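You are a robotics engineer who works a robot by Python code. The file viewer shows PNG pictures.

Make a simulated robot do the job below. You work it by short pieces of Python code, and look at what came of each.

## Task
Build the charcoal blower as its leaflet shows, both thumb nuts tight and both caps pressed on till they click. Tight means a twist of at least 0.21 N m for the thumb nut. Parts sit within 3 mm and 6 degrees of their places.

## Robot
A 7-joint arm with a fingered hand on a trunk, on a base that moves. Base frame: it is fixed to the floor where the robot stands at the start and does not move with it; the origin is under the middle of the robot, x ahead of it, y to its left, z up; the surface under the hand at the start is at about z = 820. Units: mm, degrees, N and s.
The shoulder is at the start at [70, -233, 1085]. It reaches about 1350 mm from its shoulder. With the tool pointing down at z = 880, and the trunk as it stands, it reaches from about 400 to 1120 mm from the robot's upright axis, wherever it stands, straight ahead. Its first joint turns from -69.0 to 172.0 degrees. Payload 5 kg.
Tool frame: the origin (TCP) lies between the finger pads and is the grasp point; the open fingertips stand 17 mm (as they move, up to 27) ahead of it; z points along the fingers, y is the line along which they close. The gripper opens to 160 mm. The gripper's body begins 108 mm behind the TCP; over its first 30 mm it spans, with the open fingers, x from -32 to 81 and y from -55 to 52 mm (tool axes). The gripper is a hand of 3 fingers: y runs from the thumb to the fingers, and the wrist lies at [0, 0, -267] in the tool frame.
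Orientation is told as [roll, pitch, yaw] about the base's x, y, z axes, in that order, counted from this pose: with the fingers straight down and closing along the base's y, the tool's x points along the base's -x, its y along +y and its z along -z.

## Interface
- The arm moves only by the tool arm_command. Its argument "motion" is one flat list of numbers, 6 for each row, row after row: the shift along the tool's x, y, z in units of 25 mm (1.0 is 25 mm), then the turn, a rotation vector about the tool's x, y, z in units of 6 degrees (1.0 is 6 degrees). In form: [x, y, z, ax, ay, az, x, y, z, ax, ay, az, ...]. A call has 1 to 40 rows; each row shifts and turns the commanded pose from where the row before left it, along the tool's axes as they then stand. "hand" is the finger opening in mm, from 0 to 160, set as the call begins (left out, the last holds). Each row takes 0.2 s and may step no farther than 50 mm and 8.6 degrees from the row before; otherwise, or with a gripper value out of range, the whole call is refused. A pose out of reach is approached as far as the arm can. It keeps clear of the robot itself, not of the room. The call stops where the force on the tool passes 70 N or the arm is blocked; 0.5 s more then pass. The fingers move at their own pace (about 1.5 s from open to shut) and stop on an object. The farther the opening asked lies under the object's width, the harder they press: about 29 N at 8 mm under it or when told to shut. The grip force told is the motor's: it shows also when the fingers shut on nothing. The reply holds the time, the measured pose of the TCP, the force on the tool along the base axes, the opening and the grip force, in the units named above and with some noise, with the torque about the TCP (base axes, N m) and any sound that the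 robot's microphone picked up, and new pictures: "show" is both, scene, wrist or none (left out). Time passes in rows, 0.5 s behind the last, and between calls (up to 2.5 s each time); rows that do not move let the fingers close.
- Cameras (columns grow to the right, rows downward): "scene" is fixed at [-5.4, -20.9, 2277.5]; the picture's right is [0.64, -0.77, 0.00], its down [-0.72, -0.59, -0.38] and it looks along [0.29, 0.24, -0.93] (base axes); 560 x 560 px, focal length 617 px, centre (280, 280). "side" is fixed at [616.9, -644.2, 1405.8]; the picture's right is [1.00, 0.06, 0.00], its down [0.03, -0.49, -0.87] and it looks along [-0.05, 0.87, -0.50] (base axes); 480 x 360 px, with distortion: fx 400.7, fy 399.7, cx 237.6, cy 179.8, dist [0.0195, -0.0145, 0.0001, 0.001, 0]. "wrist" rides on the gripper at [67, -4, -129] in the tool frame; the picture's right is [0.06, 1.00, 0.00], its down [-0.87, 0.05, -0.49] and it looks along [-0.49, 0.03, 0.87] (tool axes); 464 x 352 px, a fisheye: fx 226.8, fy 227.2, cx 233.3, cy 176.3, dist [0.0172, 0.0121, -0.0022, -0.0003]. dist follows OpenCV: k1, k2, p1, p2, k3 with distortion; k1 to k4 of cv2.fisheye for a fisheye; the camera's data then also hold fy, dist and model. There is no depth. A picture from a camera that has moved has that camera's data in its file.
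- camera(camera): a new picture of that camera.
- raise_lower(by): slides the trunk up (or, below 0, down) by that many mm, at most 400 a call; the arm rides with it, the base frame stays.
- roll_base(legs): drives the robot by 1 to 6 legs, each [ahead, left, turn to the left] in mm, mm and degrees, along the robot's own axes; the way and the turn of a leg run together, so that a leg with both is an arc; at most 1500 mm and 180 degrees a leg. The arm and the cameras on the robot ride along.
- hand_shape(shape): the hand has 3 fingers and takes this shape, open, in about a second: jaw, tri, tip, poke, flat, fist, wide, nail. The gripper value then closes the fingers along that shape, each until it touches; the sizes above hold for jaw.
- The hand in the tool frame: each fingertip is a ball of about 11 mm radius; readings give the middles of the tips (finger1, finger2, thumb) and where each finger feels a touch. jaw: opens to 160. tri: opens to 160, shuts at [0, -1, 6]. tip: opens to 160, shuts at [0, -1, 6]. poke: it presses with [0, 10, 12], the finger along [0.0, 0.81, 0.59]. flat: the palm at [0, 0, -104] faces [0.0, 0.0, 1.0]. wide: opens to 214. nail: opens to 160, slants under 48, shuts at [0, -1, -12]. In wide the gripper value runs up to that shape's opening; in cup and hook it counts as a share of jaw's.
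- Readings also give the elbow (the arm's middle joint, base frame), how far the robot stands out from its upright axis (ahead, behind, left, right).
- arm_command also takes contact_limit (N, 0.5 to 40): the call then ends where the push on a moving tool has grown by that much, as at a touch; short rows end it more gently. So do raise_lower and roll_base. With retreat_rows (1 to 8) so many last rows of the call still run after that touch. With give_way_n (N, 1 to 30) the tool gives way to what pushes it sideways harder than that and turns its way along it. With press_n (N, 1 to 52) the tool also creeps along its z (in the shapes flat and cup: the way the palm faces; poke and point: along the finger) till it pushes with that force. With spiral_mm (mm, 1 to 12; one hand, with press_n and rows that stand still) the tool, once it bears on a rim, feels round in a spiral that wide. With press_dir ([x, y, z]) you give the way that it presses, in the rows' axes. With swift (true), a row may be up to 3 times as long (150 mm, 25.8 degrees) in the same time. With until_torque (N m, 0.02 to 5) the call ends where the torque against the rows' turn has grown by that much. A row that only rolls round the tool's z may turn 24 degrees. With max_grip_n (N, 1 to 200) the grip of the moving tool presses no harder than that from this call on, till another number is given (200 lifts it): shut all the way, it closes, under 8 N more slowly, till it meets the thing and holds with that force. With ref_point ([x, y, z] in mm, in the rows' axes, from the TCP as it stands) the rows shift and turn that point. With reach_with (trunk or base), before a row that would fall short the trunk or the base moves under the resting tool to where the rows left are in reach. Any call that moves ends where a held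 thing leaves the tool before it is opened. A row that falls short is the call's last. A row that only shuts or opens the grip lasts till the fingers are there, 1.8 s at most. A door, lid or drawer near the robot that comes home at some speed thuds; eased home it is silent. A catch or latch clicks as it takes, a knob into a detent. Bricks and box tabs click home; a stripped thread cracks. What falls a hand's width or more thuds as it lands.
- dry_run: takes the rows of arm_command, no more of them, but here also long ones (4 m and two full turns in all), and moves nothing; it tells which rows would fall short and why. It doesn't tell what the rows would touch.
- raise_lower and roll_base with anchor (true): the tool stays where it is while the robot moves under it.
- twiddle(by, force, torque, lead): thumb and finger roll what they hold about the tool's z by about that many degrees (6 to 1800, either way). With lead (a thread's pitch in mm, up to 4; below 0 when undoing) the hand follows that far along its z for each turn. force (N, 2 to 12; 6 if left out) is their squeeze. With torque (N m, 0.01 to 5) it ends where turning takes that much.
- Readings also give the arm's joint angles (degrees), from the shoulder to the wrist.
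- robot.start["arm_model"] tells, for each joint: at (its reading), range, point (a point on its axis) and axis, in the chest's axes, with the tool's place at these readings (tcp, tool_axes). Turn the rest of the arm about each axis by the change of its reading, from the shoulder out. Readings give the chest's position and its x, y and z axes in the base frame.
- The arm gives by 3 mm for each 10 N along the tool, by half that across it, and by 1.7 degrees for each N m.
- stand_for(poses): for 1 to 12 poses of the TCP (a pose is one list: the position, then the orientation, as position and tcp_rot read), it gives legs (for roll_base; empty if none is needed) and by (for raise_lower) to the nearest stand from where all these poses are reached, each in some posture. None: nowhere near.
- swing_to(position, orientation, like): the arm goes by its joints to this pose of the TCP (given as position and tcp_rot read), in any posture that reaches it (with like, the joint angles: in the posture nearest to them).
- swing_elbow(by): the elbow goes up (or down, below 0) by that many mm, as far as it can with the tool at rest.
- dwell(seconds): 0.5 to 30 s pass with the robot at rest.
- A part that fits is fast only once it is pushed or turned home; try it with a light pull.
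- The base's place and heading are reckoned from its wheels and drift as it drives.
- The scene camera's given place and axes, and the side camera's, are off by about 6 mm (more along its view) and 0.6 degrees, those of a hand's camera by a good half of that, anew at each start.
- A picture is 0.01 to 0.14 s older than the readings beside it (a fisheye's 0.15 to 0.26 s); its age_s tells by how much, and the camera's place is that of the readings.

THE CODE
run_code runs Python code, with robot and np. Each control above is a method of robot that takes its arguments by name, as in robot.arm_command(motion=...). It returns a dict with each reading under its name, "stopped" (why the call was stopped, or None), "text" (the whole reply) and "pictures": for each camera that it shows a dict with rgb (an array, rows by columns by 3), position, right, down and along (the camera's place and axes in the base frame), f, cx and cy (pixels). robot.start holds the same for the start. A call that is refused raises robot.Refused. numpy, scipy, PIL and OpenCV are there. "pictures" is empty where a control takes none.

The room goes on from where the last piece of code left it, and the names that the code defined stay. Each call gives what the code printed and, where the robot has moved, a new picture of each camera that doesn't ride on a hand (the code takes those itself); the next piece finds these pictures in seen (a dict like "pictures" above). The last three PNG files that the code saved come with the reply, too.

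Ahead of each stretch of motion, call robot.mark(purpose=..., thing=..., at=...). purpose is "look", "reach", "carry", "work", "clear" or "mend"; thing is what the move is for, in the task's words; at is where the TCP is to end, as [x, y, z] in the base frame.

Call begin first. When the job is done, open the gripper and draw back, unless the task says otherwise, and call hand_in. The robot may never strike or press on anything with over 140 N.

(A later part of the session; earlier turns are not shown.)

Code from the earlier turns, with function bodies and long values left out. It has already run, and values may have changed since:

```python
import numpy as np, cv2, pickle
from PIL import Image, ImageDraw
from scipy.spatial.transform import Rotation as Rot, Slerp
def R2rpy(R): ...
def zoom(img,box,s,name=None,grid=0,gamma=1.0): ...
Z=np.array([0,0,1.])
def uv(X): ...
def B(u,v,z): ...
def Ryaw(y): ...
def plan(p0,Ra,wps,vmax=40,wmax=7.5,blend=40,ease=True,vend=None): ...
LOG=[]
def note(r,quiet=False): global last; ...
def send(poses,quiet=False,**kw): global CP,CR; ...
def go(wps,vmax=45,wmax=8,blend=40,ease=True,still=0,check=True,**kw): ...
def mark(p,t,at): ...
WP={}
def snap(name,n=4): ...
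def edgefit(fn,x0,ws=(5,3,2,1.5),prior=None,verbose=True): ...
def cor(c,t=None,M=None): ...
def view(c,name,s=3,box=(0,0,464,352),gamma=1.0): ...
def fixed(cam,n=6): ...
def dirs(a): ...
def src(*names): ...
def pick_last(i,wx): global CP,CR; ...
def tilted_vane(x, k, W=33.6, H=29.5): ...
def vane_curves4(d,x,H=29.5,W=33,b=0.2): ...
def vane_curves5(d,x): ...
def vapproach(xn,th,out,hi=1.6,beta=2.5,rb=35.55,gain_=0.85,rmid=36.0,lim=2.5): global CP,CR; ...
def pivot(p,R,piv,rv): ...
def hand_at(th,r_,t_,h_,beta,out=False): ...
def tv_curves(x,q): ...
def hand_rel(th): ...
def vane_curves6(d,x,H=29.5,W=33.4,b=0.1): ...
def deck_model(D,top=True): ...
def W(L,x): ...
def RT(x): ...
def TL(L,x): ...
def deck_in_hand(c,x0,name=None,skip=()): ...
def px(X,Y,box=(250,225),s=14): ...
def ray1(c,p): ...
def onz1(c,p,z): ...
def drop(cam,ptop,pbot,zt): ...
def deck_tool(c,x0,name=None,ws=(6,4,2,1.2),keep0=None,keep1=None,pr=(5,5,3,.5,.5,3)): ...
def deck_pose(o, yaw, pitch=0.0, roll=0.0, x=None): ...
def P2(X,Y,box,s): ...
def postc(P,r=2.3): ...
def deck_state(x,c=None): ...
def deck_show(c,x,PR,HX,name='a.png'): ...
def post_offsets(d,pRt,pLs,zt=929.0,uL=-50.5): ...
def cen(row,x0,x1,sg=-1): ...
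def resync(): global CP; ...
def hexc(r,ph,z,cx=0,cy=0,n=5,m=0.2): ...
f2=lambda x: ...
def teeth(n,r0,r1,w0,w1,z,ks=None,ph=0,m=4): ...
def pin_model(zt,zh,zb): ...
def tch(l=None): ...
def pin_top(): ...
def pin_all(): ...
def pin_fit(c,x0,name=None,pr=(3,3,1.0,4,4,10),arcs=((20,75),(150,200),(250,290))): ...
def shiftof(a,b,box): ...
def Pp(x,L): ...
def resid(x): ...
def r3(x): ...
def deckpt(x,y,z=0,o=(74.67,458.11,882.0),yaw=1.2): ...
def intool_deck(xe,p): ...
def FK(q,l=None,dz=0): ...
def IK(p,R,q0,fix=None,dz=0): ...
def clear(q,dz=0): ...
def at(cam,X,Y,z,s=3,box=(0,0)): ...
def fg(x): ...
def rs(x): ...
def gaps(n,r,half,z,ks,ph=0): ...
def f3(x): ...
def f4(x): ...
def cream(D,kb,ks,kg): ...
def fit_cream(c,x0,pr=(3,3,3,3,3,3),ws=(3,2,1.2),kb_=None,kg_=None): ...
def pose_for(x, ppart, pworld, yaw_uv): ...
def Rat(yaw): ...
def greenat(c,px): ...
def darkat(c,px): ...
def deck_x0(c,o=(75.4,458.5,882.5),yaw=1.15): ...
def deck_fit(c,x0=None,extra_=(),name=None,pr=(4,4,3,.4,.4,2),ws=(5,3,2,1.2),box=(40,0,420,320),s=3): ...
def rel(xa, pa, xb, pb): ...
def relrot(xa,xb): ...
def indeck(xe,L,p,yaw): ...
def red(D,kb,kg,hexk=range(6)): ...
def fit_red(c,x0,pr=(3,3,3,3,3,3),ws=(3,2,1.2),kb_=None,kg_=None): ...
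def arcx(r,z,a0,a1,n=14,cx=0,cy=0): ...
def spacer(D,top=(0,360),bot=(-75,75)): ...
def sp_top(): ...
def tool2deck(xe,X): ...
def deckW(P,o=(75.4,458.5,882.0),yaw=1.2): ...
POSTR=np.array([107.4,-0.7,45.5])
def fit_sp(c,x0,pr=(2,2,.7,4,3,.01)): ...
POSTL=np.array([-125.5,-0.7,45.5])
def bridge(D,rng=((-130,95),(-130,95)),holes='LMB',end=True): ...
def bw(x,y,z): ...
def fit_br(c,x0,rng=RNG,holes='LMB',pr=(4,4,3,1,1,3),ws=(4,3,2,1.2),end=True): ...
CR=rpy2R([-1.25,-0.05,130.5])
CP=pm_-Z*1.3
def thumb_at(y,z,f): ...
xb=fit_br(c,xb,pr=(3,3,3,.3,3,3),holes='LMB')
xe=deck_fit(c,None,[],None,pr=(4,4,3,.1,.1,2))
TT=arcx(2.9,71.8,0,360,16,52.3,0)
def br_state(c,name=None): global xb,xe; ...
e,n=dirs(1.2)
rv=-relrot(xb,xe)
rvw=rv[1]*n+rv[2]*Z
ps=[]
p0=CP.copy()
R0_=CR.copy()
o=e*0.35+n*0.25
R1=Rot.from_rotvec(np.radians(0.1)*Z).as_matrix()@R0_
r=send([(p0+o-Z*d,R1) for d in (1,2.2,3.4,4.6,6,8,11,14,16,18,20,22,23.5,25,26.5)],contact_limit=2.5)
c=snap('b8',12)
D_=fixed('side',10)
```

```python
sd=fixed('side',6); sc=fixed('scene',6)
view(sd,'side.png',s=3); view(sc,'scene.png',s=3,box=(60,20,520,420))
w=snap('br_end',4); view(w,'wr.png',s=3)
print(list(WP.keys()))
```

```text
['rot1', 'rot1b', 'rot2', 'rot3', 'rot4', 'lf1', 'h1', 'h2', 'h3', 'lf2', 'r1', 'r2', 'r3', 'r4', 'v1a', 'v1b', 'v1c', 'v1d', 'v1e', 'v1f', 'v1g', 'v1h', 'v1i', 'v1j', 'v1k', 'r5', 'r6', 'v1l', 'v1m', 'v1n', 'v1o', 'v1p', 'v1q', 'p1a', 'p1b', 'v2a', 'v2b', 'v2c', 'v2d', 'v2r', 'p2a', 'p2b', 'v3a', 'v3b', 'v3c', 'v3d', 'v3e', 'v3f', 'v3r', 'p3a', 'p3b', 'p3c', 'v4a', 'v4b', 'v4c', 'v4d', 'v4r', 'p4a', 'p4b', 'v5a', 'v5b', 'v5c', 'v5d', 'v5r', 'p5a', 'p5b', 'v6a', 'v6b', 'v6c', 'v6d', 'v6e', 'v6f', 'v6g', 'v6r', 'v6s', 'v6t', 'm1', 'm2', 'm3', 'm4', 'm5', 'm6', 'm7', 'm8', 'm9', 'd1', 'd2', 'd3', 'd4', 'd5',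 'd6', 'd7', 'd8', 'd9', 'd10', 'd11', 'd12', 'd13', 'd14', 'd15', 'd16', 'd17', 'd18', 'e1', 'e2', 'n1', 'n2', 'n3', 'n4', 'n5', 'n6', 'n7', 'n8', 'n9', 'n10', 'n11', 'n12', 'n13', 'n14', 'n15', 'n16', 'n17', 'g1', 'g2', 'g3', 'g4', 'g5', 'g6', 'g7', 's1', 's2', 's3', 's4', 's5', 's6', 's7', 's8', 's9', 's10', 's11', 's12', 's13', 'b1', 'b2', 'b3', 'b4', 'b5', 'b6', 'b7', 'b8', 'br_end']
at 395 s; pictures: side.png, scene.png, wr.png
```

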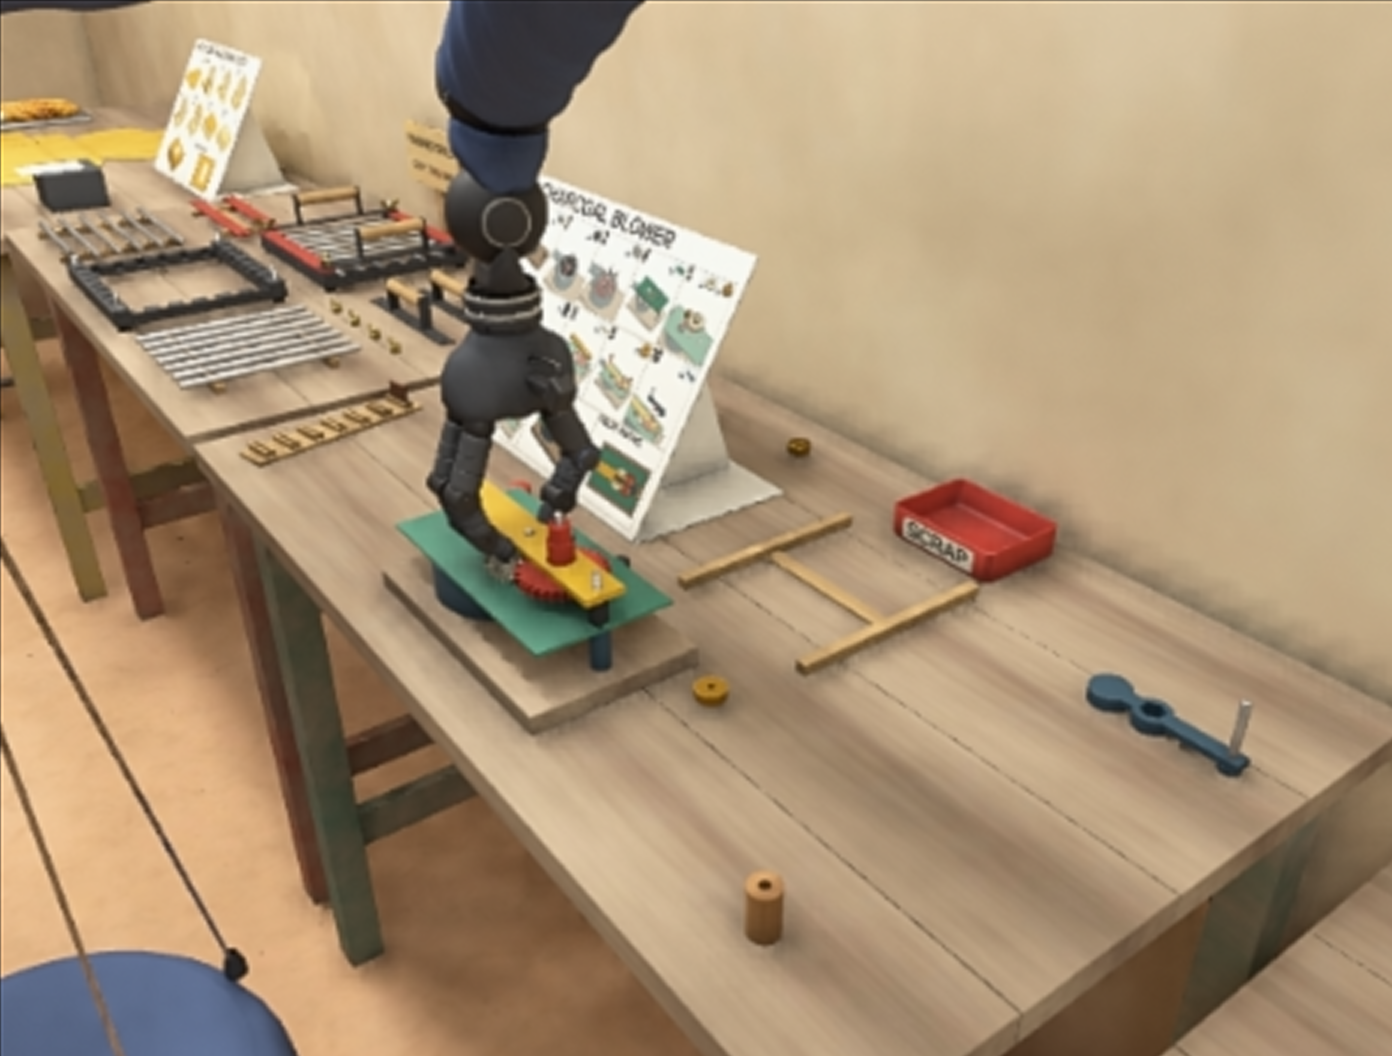

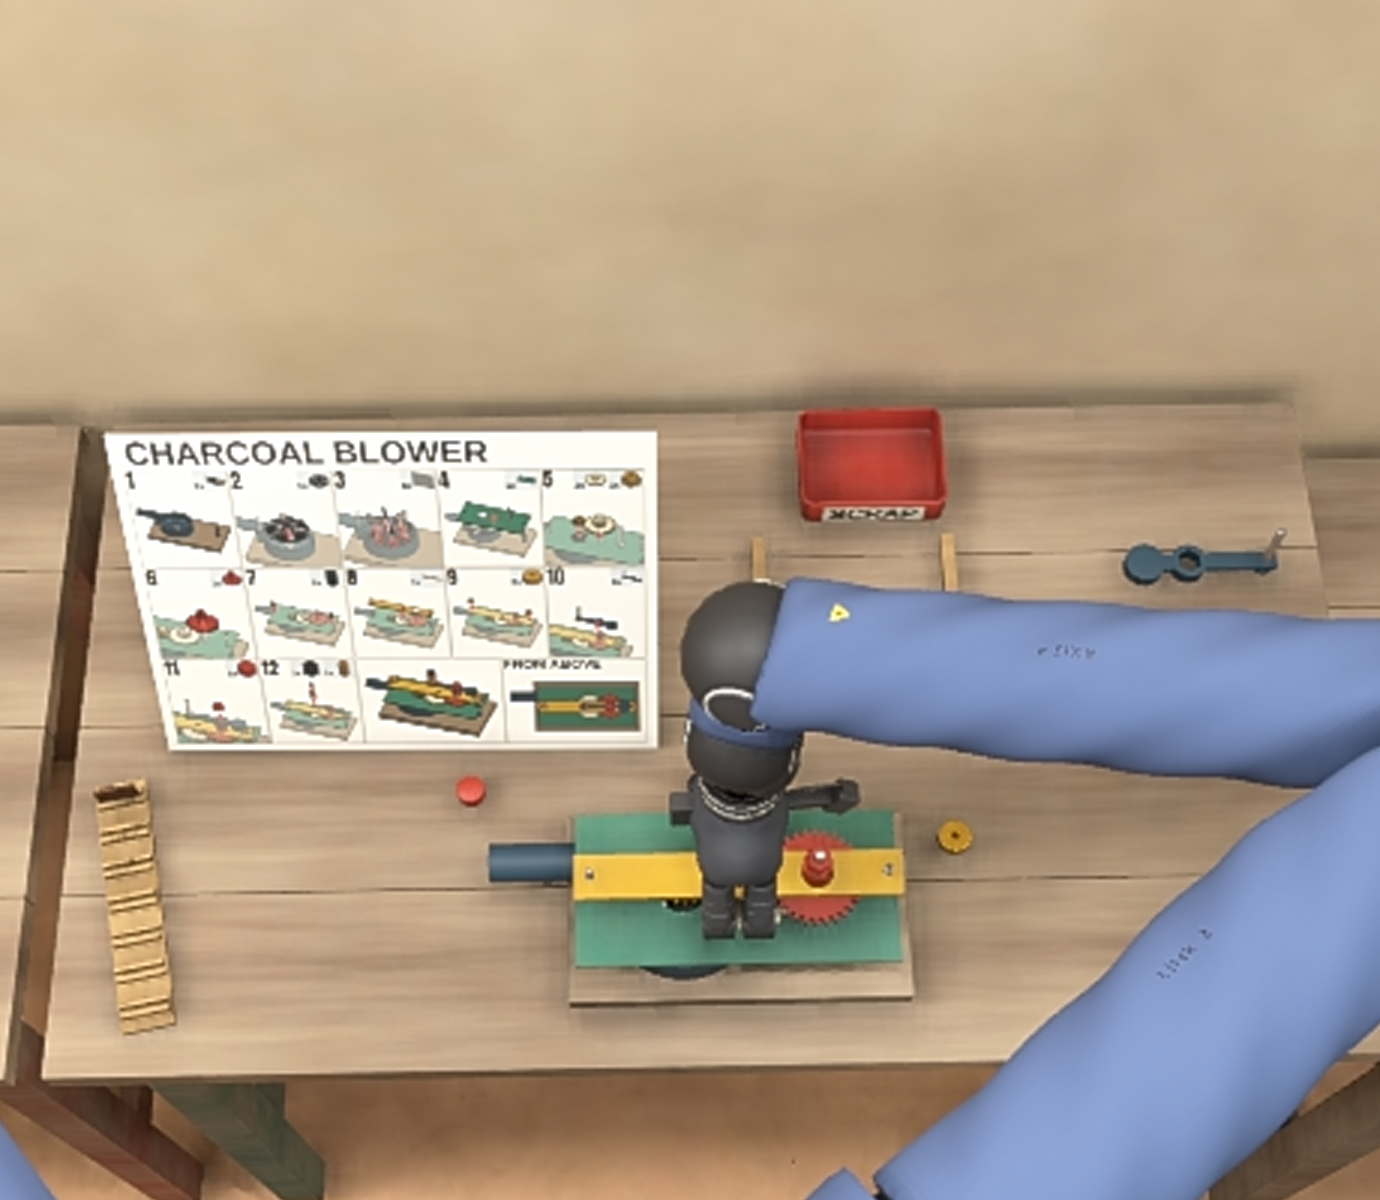

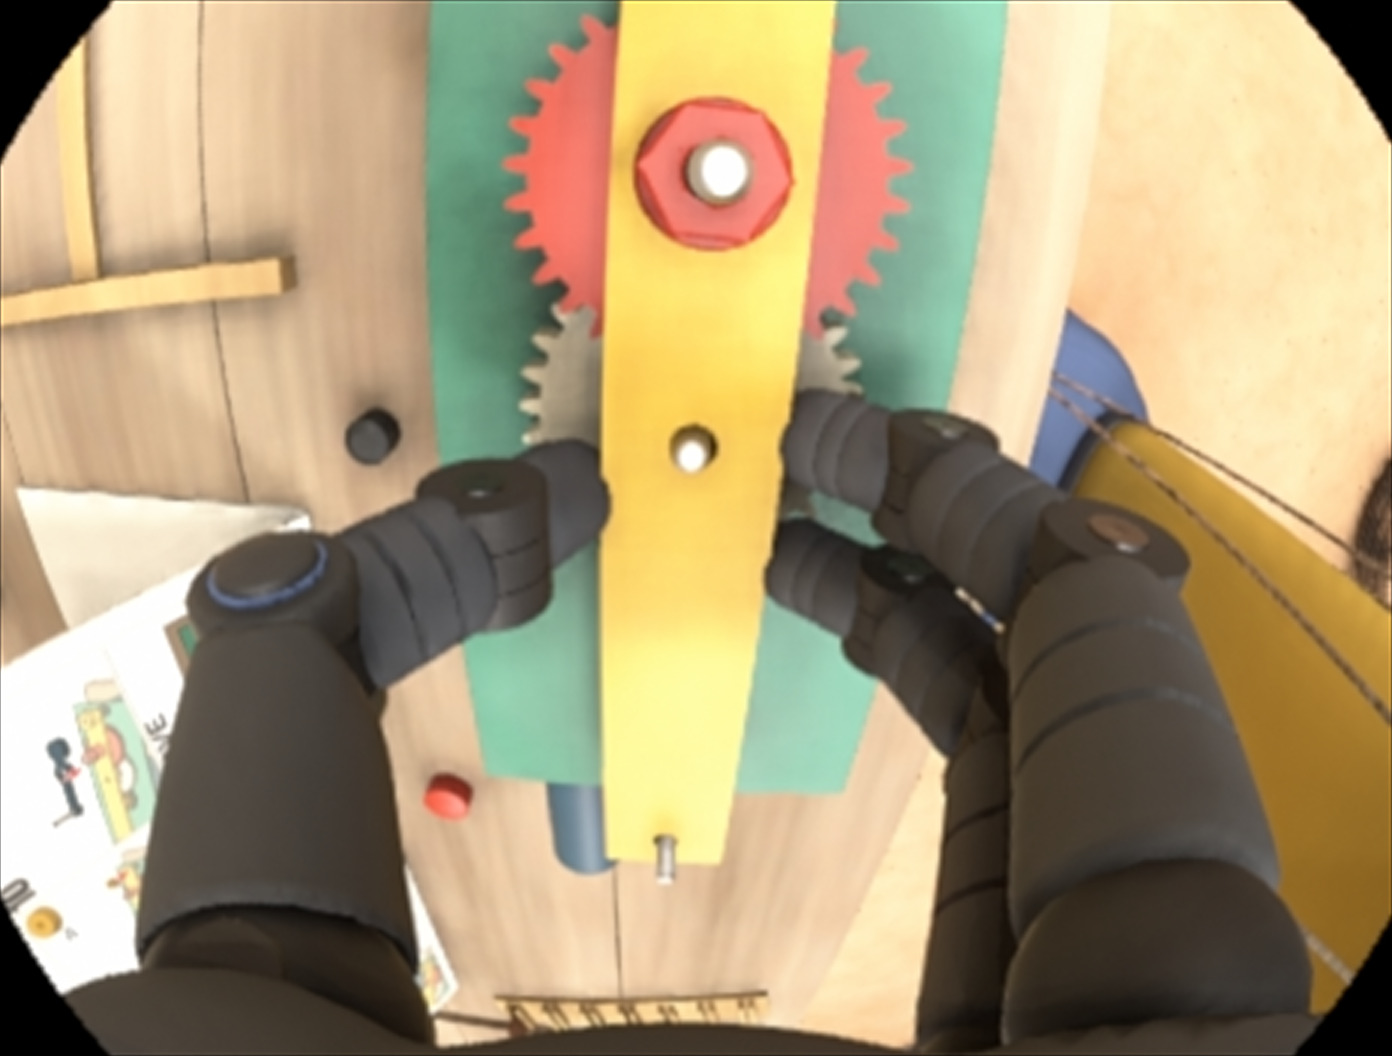

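```python
view(WP['lf1'],'lf1.png',s=3); view(WP['lf2'],'lf2.png',s=3)
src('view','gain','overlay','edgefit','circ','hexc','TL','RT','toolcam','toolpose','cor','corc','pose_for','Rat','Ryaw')
```

```text
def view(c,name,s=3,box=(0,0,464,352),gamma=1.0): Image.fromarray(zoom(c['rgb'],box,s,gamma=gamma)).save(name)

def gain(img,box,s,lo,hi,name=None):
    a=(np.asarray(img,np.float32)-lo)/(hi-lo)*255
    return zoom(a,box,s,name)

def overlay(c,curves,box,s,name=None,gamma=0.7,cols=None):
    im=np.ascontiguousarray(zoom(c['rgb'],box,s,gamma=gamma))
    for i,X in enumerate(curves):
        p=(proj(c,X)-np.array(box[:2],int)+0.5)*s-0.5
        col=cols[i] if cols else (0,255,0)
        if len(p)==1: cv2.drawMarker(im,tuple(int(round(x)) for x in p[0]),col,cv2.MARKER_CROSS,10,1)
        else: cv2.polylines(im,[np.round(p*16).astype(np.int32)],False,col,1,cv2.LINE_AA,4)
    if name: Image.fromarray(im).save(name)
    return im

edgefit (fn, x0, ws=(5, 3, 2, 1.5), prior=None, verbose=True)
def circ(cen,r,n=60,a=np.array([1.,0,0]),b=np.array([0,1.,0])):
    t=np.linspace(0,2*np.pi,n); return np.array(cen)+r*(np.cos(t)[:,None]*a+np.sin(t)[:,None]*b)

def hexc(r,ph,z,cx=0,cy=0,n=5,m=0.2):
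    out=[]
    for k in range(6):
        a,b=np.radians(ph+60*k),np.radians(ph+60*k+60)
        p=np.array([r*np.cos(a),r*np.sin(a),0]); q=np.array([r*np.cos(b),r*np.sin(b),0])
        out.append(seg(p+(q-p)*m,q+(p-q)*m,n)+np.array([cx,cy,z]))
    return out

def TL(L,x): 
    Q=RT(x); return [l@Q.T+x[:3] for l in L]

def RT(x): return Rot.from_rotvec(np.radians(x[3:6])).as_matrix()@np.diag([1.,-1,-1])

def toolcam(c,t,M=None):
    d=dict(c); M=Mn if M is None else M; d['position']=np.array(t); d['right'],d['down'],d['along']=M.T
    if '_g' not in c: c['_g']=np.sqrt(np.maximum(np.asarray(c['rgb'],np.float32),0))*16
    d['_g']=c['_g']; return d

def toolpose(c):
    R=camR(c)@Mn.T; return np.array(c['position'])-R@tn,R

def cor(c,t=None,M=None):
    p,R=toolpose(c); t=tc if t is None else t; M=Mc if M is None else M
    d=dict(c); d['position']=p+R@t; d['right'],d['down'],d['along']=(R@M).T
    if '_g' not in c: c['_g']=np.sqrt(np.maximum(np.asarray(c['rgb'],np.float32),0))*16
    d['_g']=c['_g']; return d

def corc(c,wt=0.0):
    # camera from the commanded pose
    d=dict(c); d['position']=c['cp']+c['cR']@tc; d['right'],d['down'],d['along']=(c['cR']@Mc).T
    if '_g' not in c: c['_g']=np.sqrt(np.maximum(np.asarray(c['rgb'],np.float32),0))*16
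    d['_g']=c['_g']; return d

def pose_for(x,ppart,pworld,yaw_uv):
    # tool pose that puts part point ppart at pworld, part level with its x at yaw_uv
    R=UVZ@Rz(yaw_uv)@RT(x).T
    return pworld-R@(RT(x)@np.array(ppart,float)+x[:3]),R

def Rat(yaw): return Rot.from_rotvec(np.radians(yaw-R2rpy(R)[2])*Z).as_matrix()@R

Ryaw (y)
at 395 s; pictures: lf1.png, lf2.png
```

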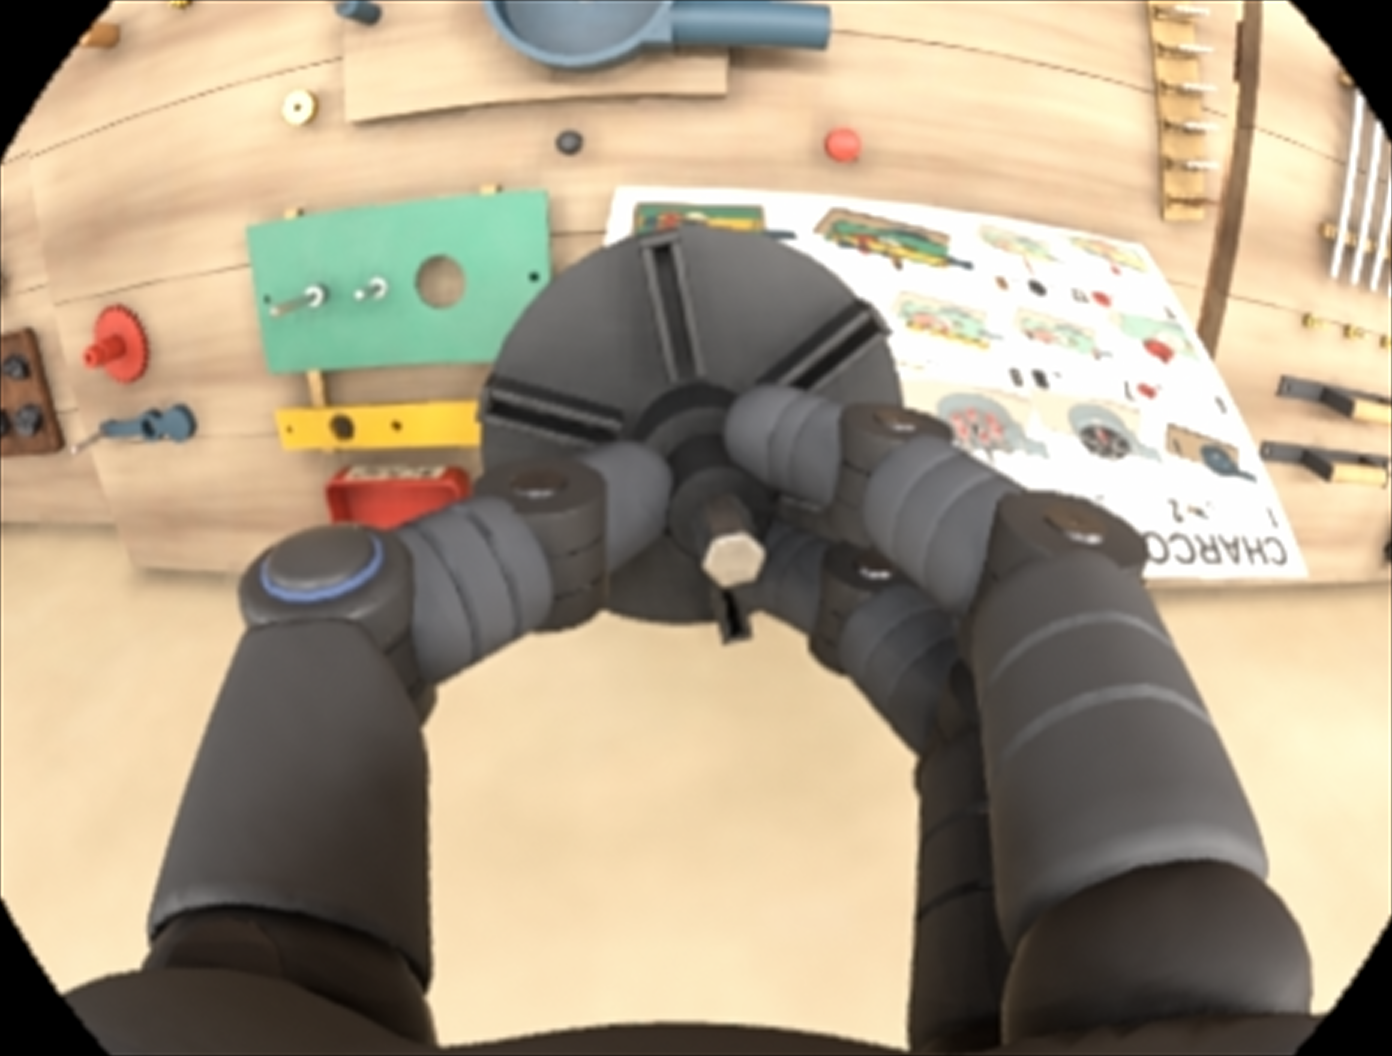

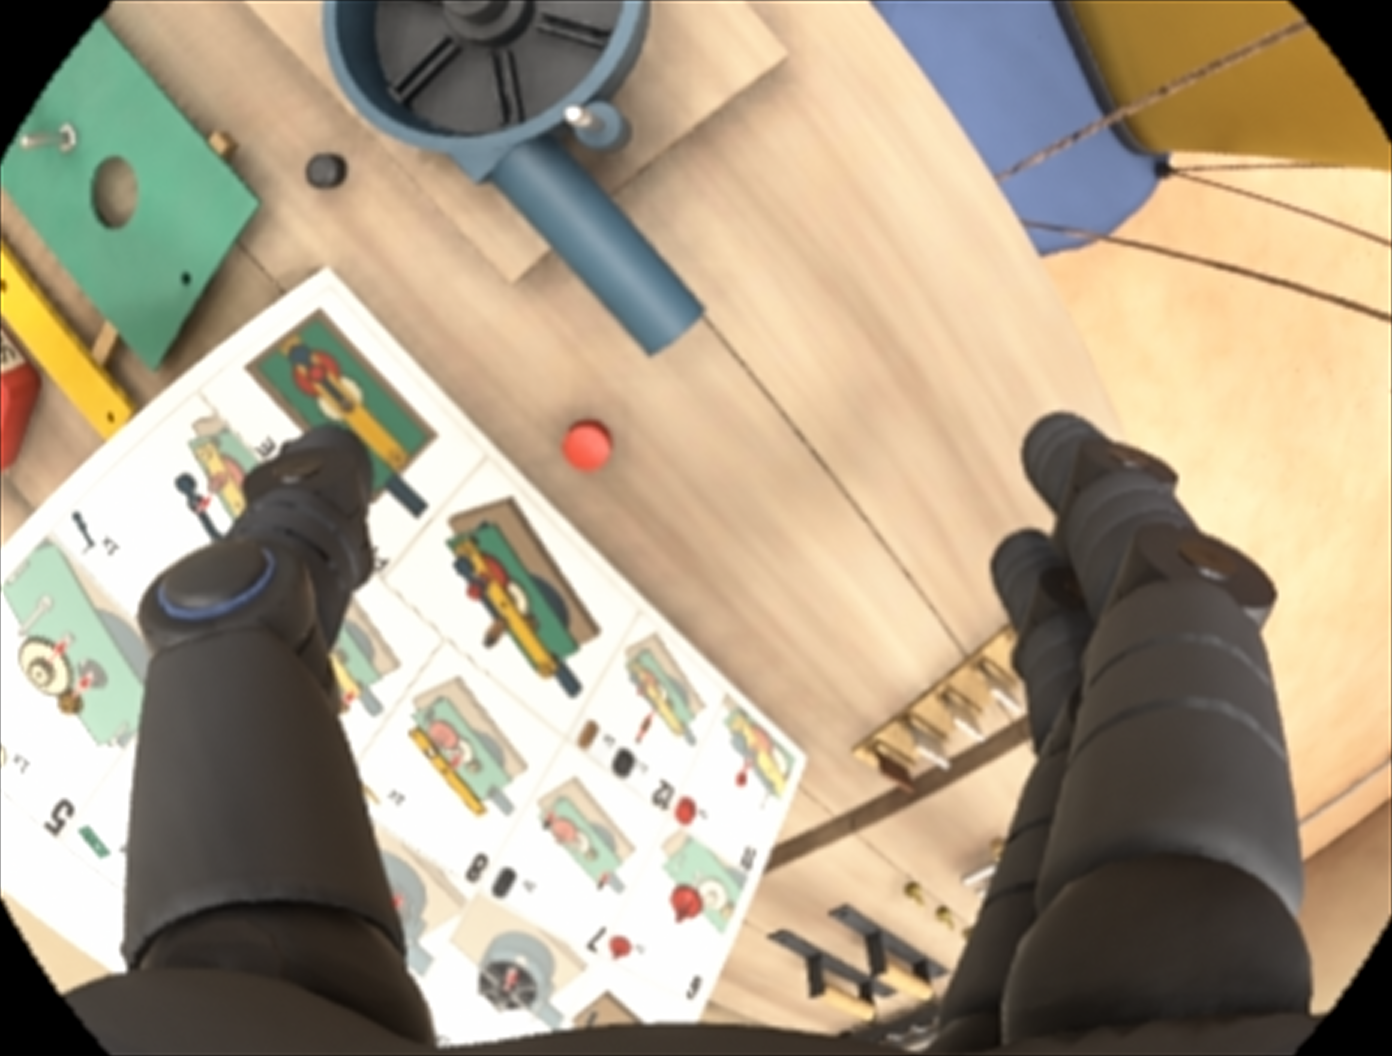

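```python
R=Ryaw(130.0)
p0=uv(CP)
mark('clear','bridge',B(p0[0]+6,p0[1],985))
r=send([(CP,CR)]*2+plan(CP,CR,[(B(p0[0],p0[1],935),CR)],vmax=12),hand=50,max_grip_n=24)
mark('reach','thumb nut',B(251.2,520.6,905))
r=go([(B(p0[0]+4,p0[1],990),CR),(B(215,512,985),R),(B(251.2,520.6,905),R)],vmax=45,blend=35)
r=robot.hand_shape(shape='nail'); note(r)
w=snap('t1',6); view(w,'wr.png',s=3)
print(robot.start['arm_model'])
```

```text
t=397.1 uv=[ 63.18 457.51 936.5 ] rot=[0.9, 0.5, 131.3] F=[-0.4, -0.5, -0.4] T=[0.0, 0.01, 0.0] w=50.6 g=0.2 stop=None
   tips [[15.3, 35.1, 5.8], [-14.8, 35.4, 6.2], [-0.1, -37.1, 4.6]] J [104.5, 46.2, -119.4, 132.6, -70.1, -4.6, -15.6] ["joints allow a turn about the tool's z of: [190.0, -150.0]"]
   meas-cmd [-0.7 -1.9  1.5] [-0.2  -0.05 -0.14]
t=399.3 uv=[252.52 518.03 904.2 ] rot=[0.2, -0.1, 130.1] F=[0.4, -0.5, 0.6] T=[0.01, -0.03, -0.01] w=50.6 g=0.1 stop=None
   tips [[15.3, 35.1, 5.8], [-14.8, 35.4, 6.2], [-0.1, -37.1, 4.6]] J [106.2, 60.8, -124.6, 117.6, -68.6, -2.4, -43.3] ["joints allow a turn about the tool's z of: [210.0, -130.0]"]
   meas-cmd [ 1.32 -2.57 -0.8 ] [-0.05  0.22  0.1 ]
t=400.2 uv=[251.95 517.97 904.3 ] rot=[0.1, -0.1, 130.1] F=[-0.1, 0.5, 0.2] T=[0.03, -0.03, -0.03] w=159.5 g=0.0 stop=None
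   tips [[14.7, 88.9, 6.3], [-14.8, 88.9, 7.1], [0.3, -90.0, 6.8]] J [106.2, 60.8, -124.6, 117.7, -68.6, -2.6, -43.2] []
{'at': [135.63, 13.73, -106.22, 93.92, -83.69, 43.48, 76.15], 'range': [[-66.0, 170.0], [-23.0, 147.0], [-147.0, 147.0], [2.0, 144.0], [-84.0, 84.0], [-115.0, 115.0], [-172.0, 172.0]], 'point': [[65.4, -143.1, 1.1], [65.4, -231.0, 1.3], [179.4, -270.7, 118.8], [458.8, -328.3, 391.9], [617.6, 66.7, 383.9], [681.0, 51.0, 316.0], [681.4, 50.8, 261.0]], 'axis': [[0.0, -1.0, 0.002], [0.7177, -0.0014, -0.6963], [0.6764, -0.2359, 0.6977], [-0.643, 0.2729, 0.7156], [0.6994, -0.1716, 0.6938], [0.2396, 0.9709, -0.0014], [0.0074, -0.0033, -1.0]], 'slides': [False, False, False, False, False, False, False], 'tcp': [683.0, 50.1, 49.3], 'tool_axes': [[-1.0, 0.0002, -0.0074], [0.0003, 1.0, -0.0033], [0.0074, -0.0033, -1.0]]}
at 400 s; pictures: scene, side, wr.png
```

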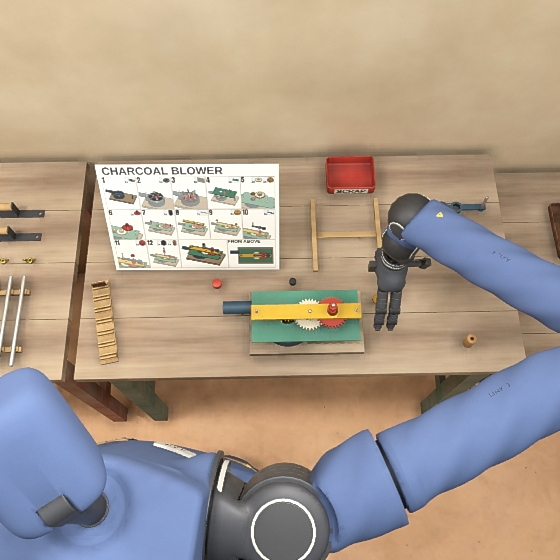

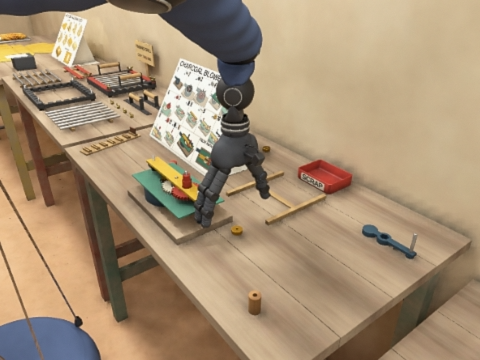

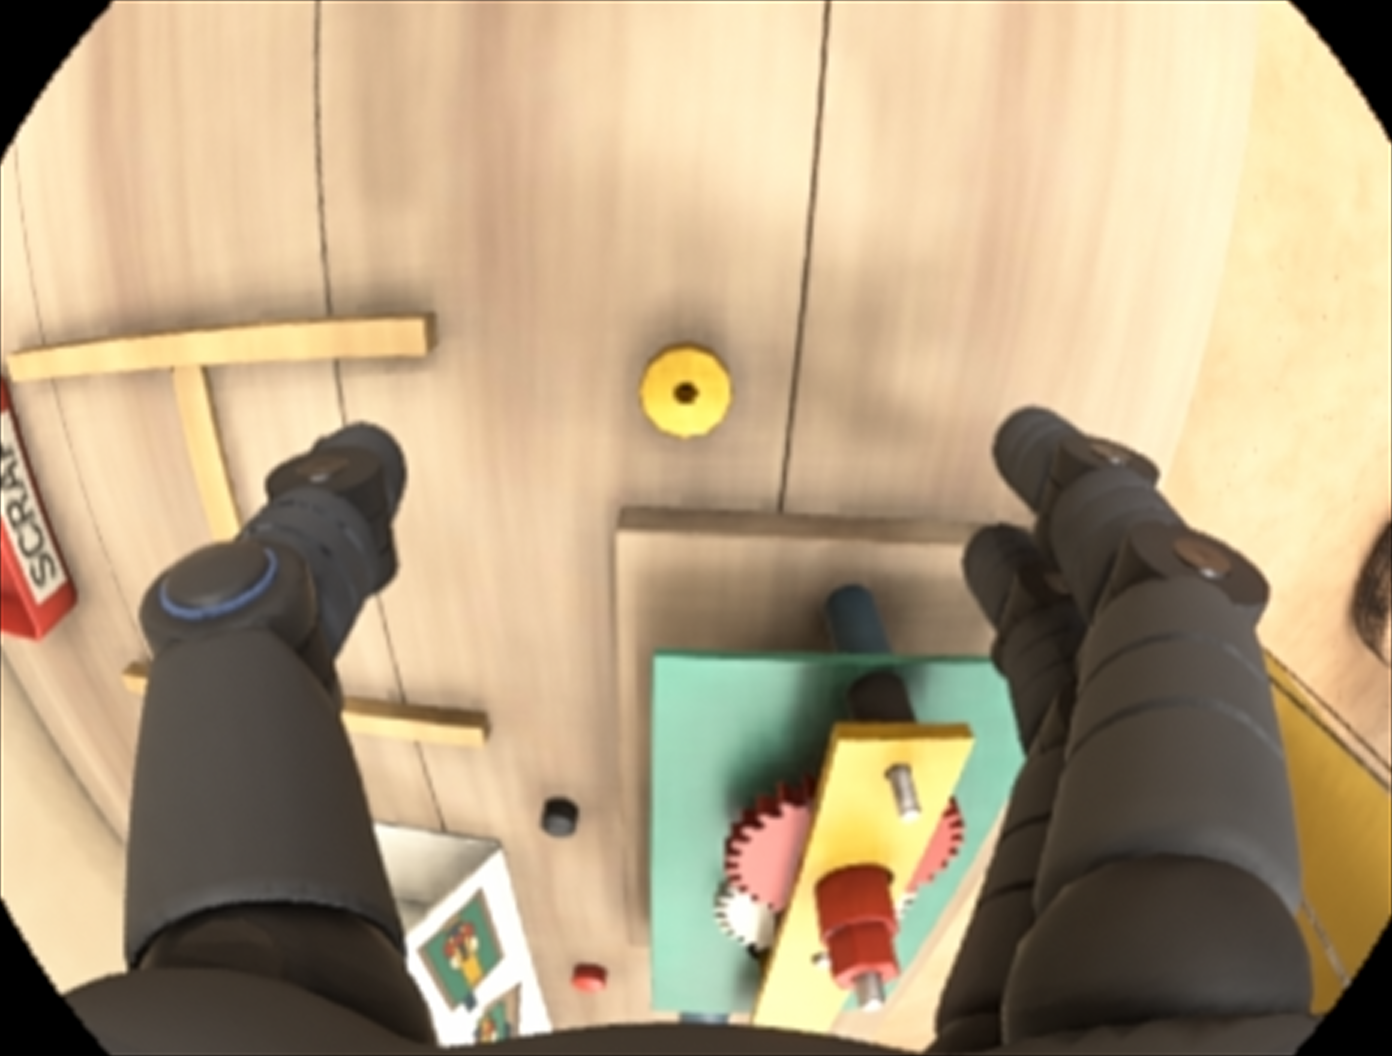

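```python
w=WP['t1']; c=cor(w)
a=zoom(w['rgb'],(205,106,255,156),16); b=zoom(w['rgb'],(275,235,335,295),13)
H=max(a.shape[0],b.shape[0]); im=np.zeros((H,a.shape[1]+b.shape[1],3),np.uint8); im[:a.shape[0],:a.shape[1]]=a; im[:b.shape[0],a.shape[1]:]=b
Image.fromarray(im).save('z.png')
print(uv(at(c,686,393,831)), uv(at(c,640,393,831)),uv(at(c,732,393,831)),uv(at(c,686,438,831)),uv(at(c,686,343,821)))
sd=fixed('side',8); view(sd,'side.png',s=14,box=(185,160,265,245))
import inspect
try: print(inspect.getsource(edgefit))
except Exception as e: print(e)
print([ (l['time'] if 'time' in l else None,l['opening'] if 'opening' in l else None) for l in LOG[-3:]], LOG[-1].keys())
```

```text
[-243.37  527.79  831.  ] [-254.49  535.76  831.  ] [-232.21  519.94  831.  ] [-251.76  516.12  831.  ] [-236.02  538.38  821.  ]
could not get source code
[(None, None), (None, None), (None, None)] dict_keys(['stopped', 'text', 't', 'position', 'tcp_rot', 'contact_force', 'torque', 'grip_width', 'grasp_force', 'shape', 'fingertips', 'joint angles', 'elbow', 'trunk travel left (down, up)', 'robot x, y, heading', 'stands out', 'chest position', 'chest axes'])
at 400 s; pictures: z.png, side.png
```

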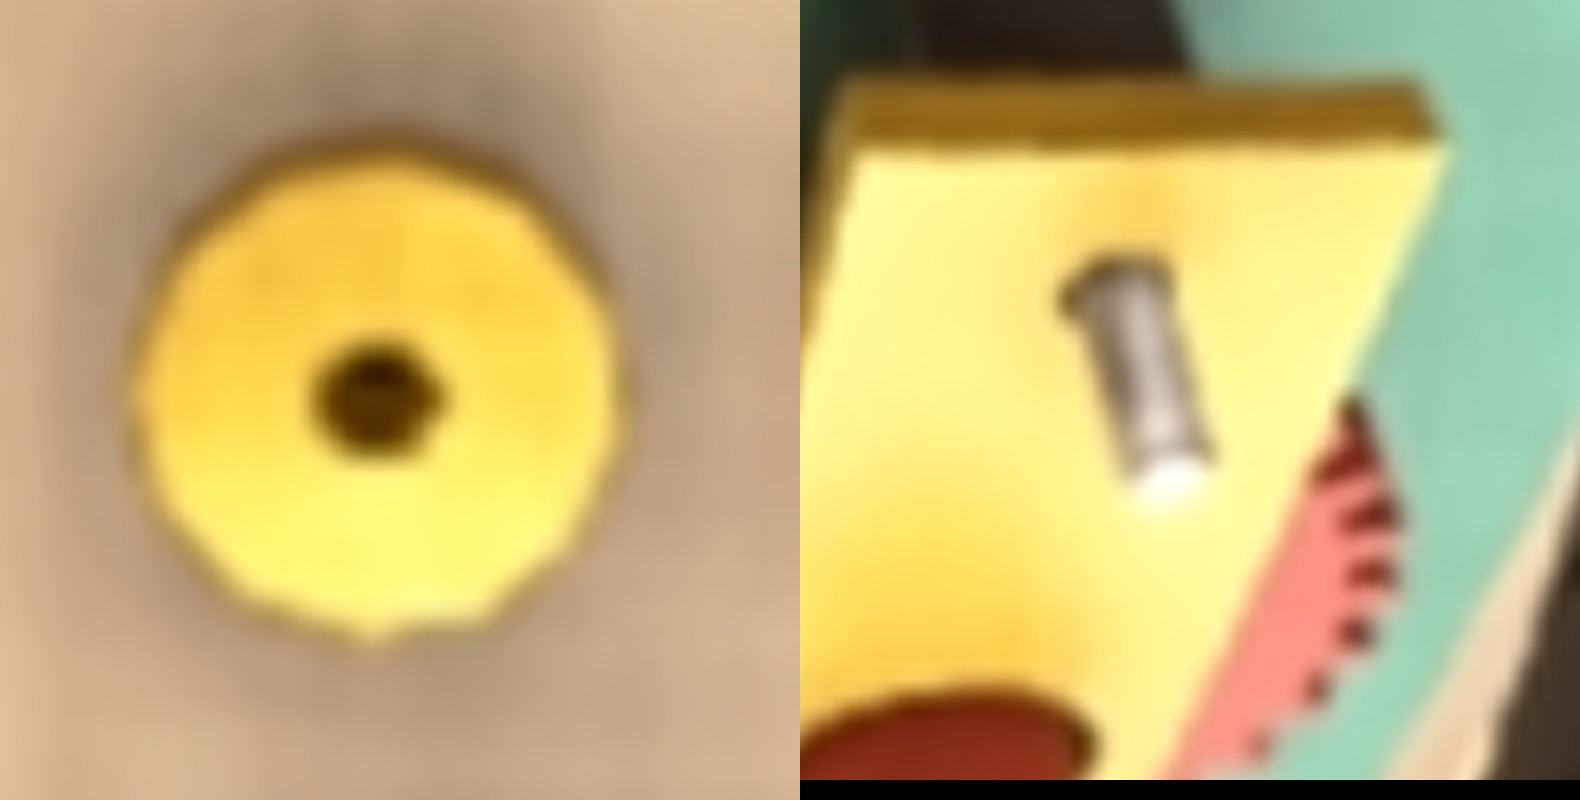

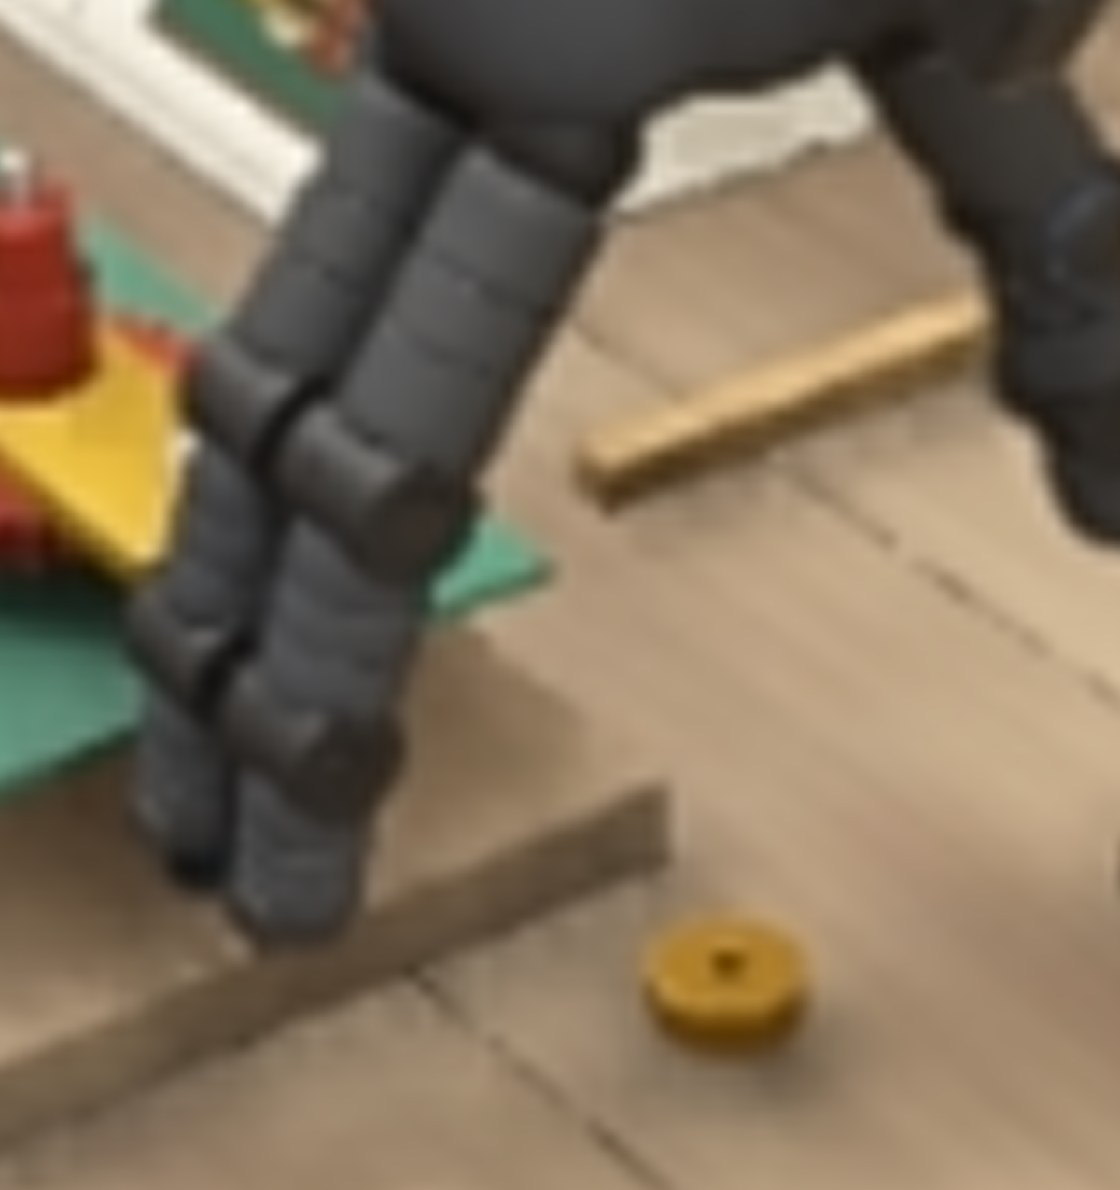

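```python
box=(205,106,255,156)
def P(X,Y,z): return at(c,(X/16+205)*3,(Y/16+106)*3,z)
cen=P(378,401,830); print('centre',cen)
for q in [(130,400),(625,405),(375,645),(490,620),(245,605),(575,555),(610,300),(175,245)]:
    d=P(*q,830)-cen; print(q,np.round(np.hypot(d[0],d[1]),2),np.round(np.degrees(np.arctan2(d[1],d[0])),1))
print('hole',P(315,400,830)-cen,P(445,400,830)-cen)
for z in (821,822,823,824): print(z,P(390,125,z)-cen)
def Pp(X,Y,z): return at(c,((X-800)/13+275)*3,(Y/13+235)*3,z)
for z in (926,927,928,929,930): print('post top',Pp(1168,487,z))
for z in (912,913,914,915): print('hole',Pp(1118,293,z), Pp(858,152,z),Pp(1448,143,z))
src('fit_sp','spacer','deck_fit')
```

```text
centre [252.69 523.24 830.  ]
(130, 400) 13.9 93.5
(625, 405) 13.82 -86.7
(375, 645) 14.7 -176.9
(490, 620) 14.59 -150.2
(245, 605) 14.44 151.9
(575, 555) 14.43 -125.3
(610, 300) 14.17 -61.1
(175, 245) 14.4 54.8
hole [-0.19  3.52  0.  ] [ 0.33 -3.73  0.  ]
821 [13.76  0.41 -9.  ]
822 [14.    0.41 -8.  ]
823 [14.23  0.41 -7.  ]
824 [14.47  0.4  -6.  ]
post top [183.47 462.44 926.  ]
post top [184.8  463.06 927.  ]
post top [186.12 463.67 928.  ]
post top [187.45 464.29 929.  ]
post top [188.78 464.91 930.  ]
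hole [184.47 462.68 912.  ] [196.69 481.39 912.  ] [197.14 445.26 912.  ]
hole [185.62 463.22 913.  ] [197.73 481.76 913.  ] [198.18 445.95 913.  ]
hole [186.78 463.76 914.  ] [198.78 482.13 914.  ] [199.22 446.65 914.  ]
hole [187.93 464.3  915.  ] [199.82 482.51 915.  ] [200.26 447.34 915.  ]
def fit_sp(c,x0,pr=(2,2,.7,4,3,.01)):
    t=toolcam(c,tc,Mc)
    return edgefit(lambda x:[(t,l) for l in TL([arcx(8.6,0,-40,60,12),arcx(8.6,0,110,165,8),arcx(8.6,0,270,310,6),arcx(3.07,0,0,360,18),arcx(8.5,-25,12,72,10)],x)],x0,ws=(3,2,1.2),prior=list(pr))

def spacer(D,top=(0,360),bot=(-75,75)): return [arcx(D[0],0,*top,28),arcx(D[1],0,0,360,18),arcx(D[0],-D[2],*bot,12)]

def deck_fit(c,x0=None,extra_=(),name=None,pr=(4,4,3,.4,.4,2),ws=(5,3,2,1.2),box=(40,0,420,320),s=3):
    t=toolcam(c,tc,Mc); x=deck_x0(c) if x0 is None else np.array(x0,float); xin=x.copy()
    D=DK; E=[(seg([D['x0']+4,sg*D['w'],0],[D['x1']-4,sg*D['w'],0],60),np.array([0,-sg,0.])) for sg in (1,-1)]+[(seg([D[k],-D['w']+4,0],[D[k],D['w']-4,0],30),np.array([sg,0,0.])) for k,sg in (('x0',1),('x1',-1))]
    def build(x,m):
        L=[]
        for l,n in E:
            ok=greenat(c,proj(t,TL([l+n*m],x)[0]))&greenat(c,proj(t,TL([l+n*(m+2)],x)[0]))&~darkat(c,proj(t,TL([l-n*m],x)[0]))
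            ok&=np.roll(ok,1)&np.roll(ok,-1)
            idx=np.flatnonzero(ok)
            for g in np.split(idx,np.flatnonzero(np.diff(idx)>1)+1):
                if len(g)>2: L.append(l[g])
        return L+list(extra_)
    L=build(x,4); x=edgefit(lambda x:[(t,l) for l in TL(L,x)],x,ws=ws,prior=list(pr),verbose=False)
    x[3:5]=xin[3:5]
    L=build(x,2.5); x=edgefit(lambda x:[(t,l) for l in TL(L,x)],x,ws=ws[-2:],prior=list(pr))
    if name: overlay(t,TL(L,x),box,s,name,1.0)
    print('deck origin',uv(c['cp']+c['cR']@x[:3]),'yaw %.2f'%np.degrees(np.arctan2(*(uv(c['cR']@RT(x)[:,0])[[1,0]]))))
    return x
at 400 s; pictures: none, as the robot has not moved
```

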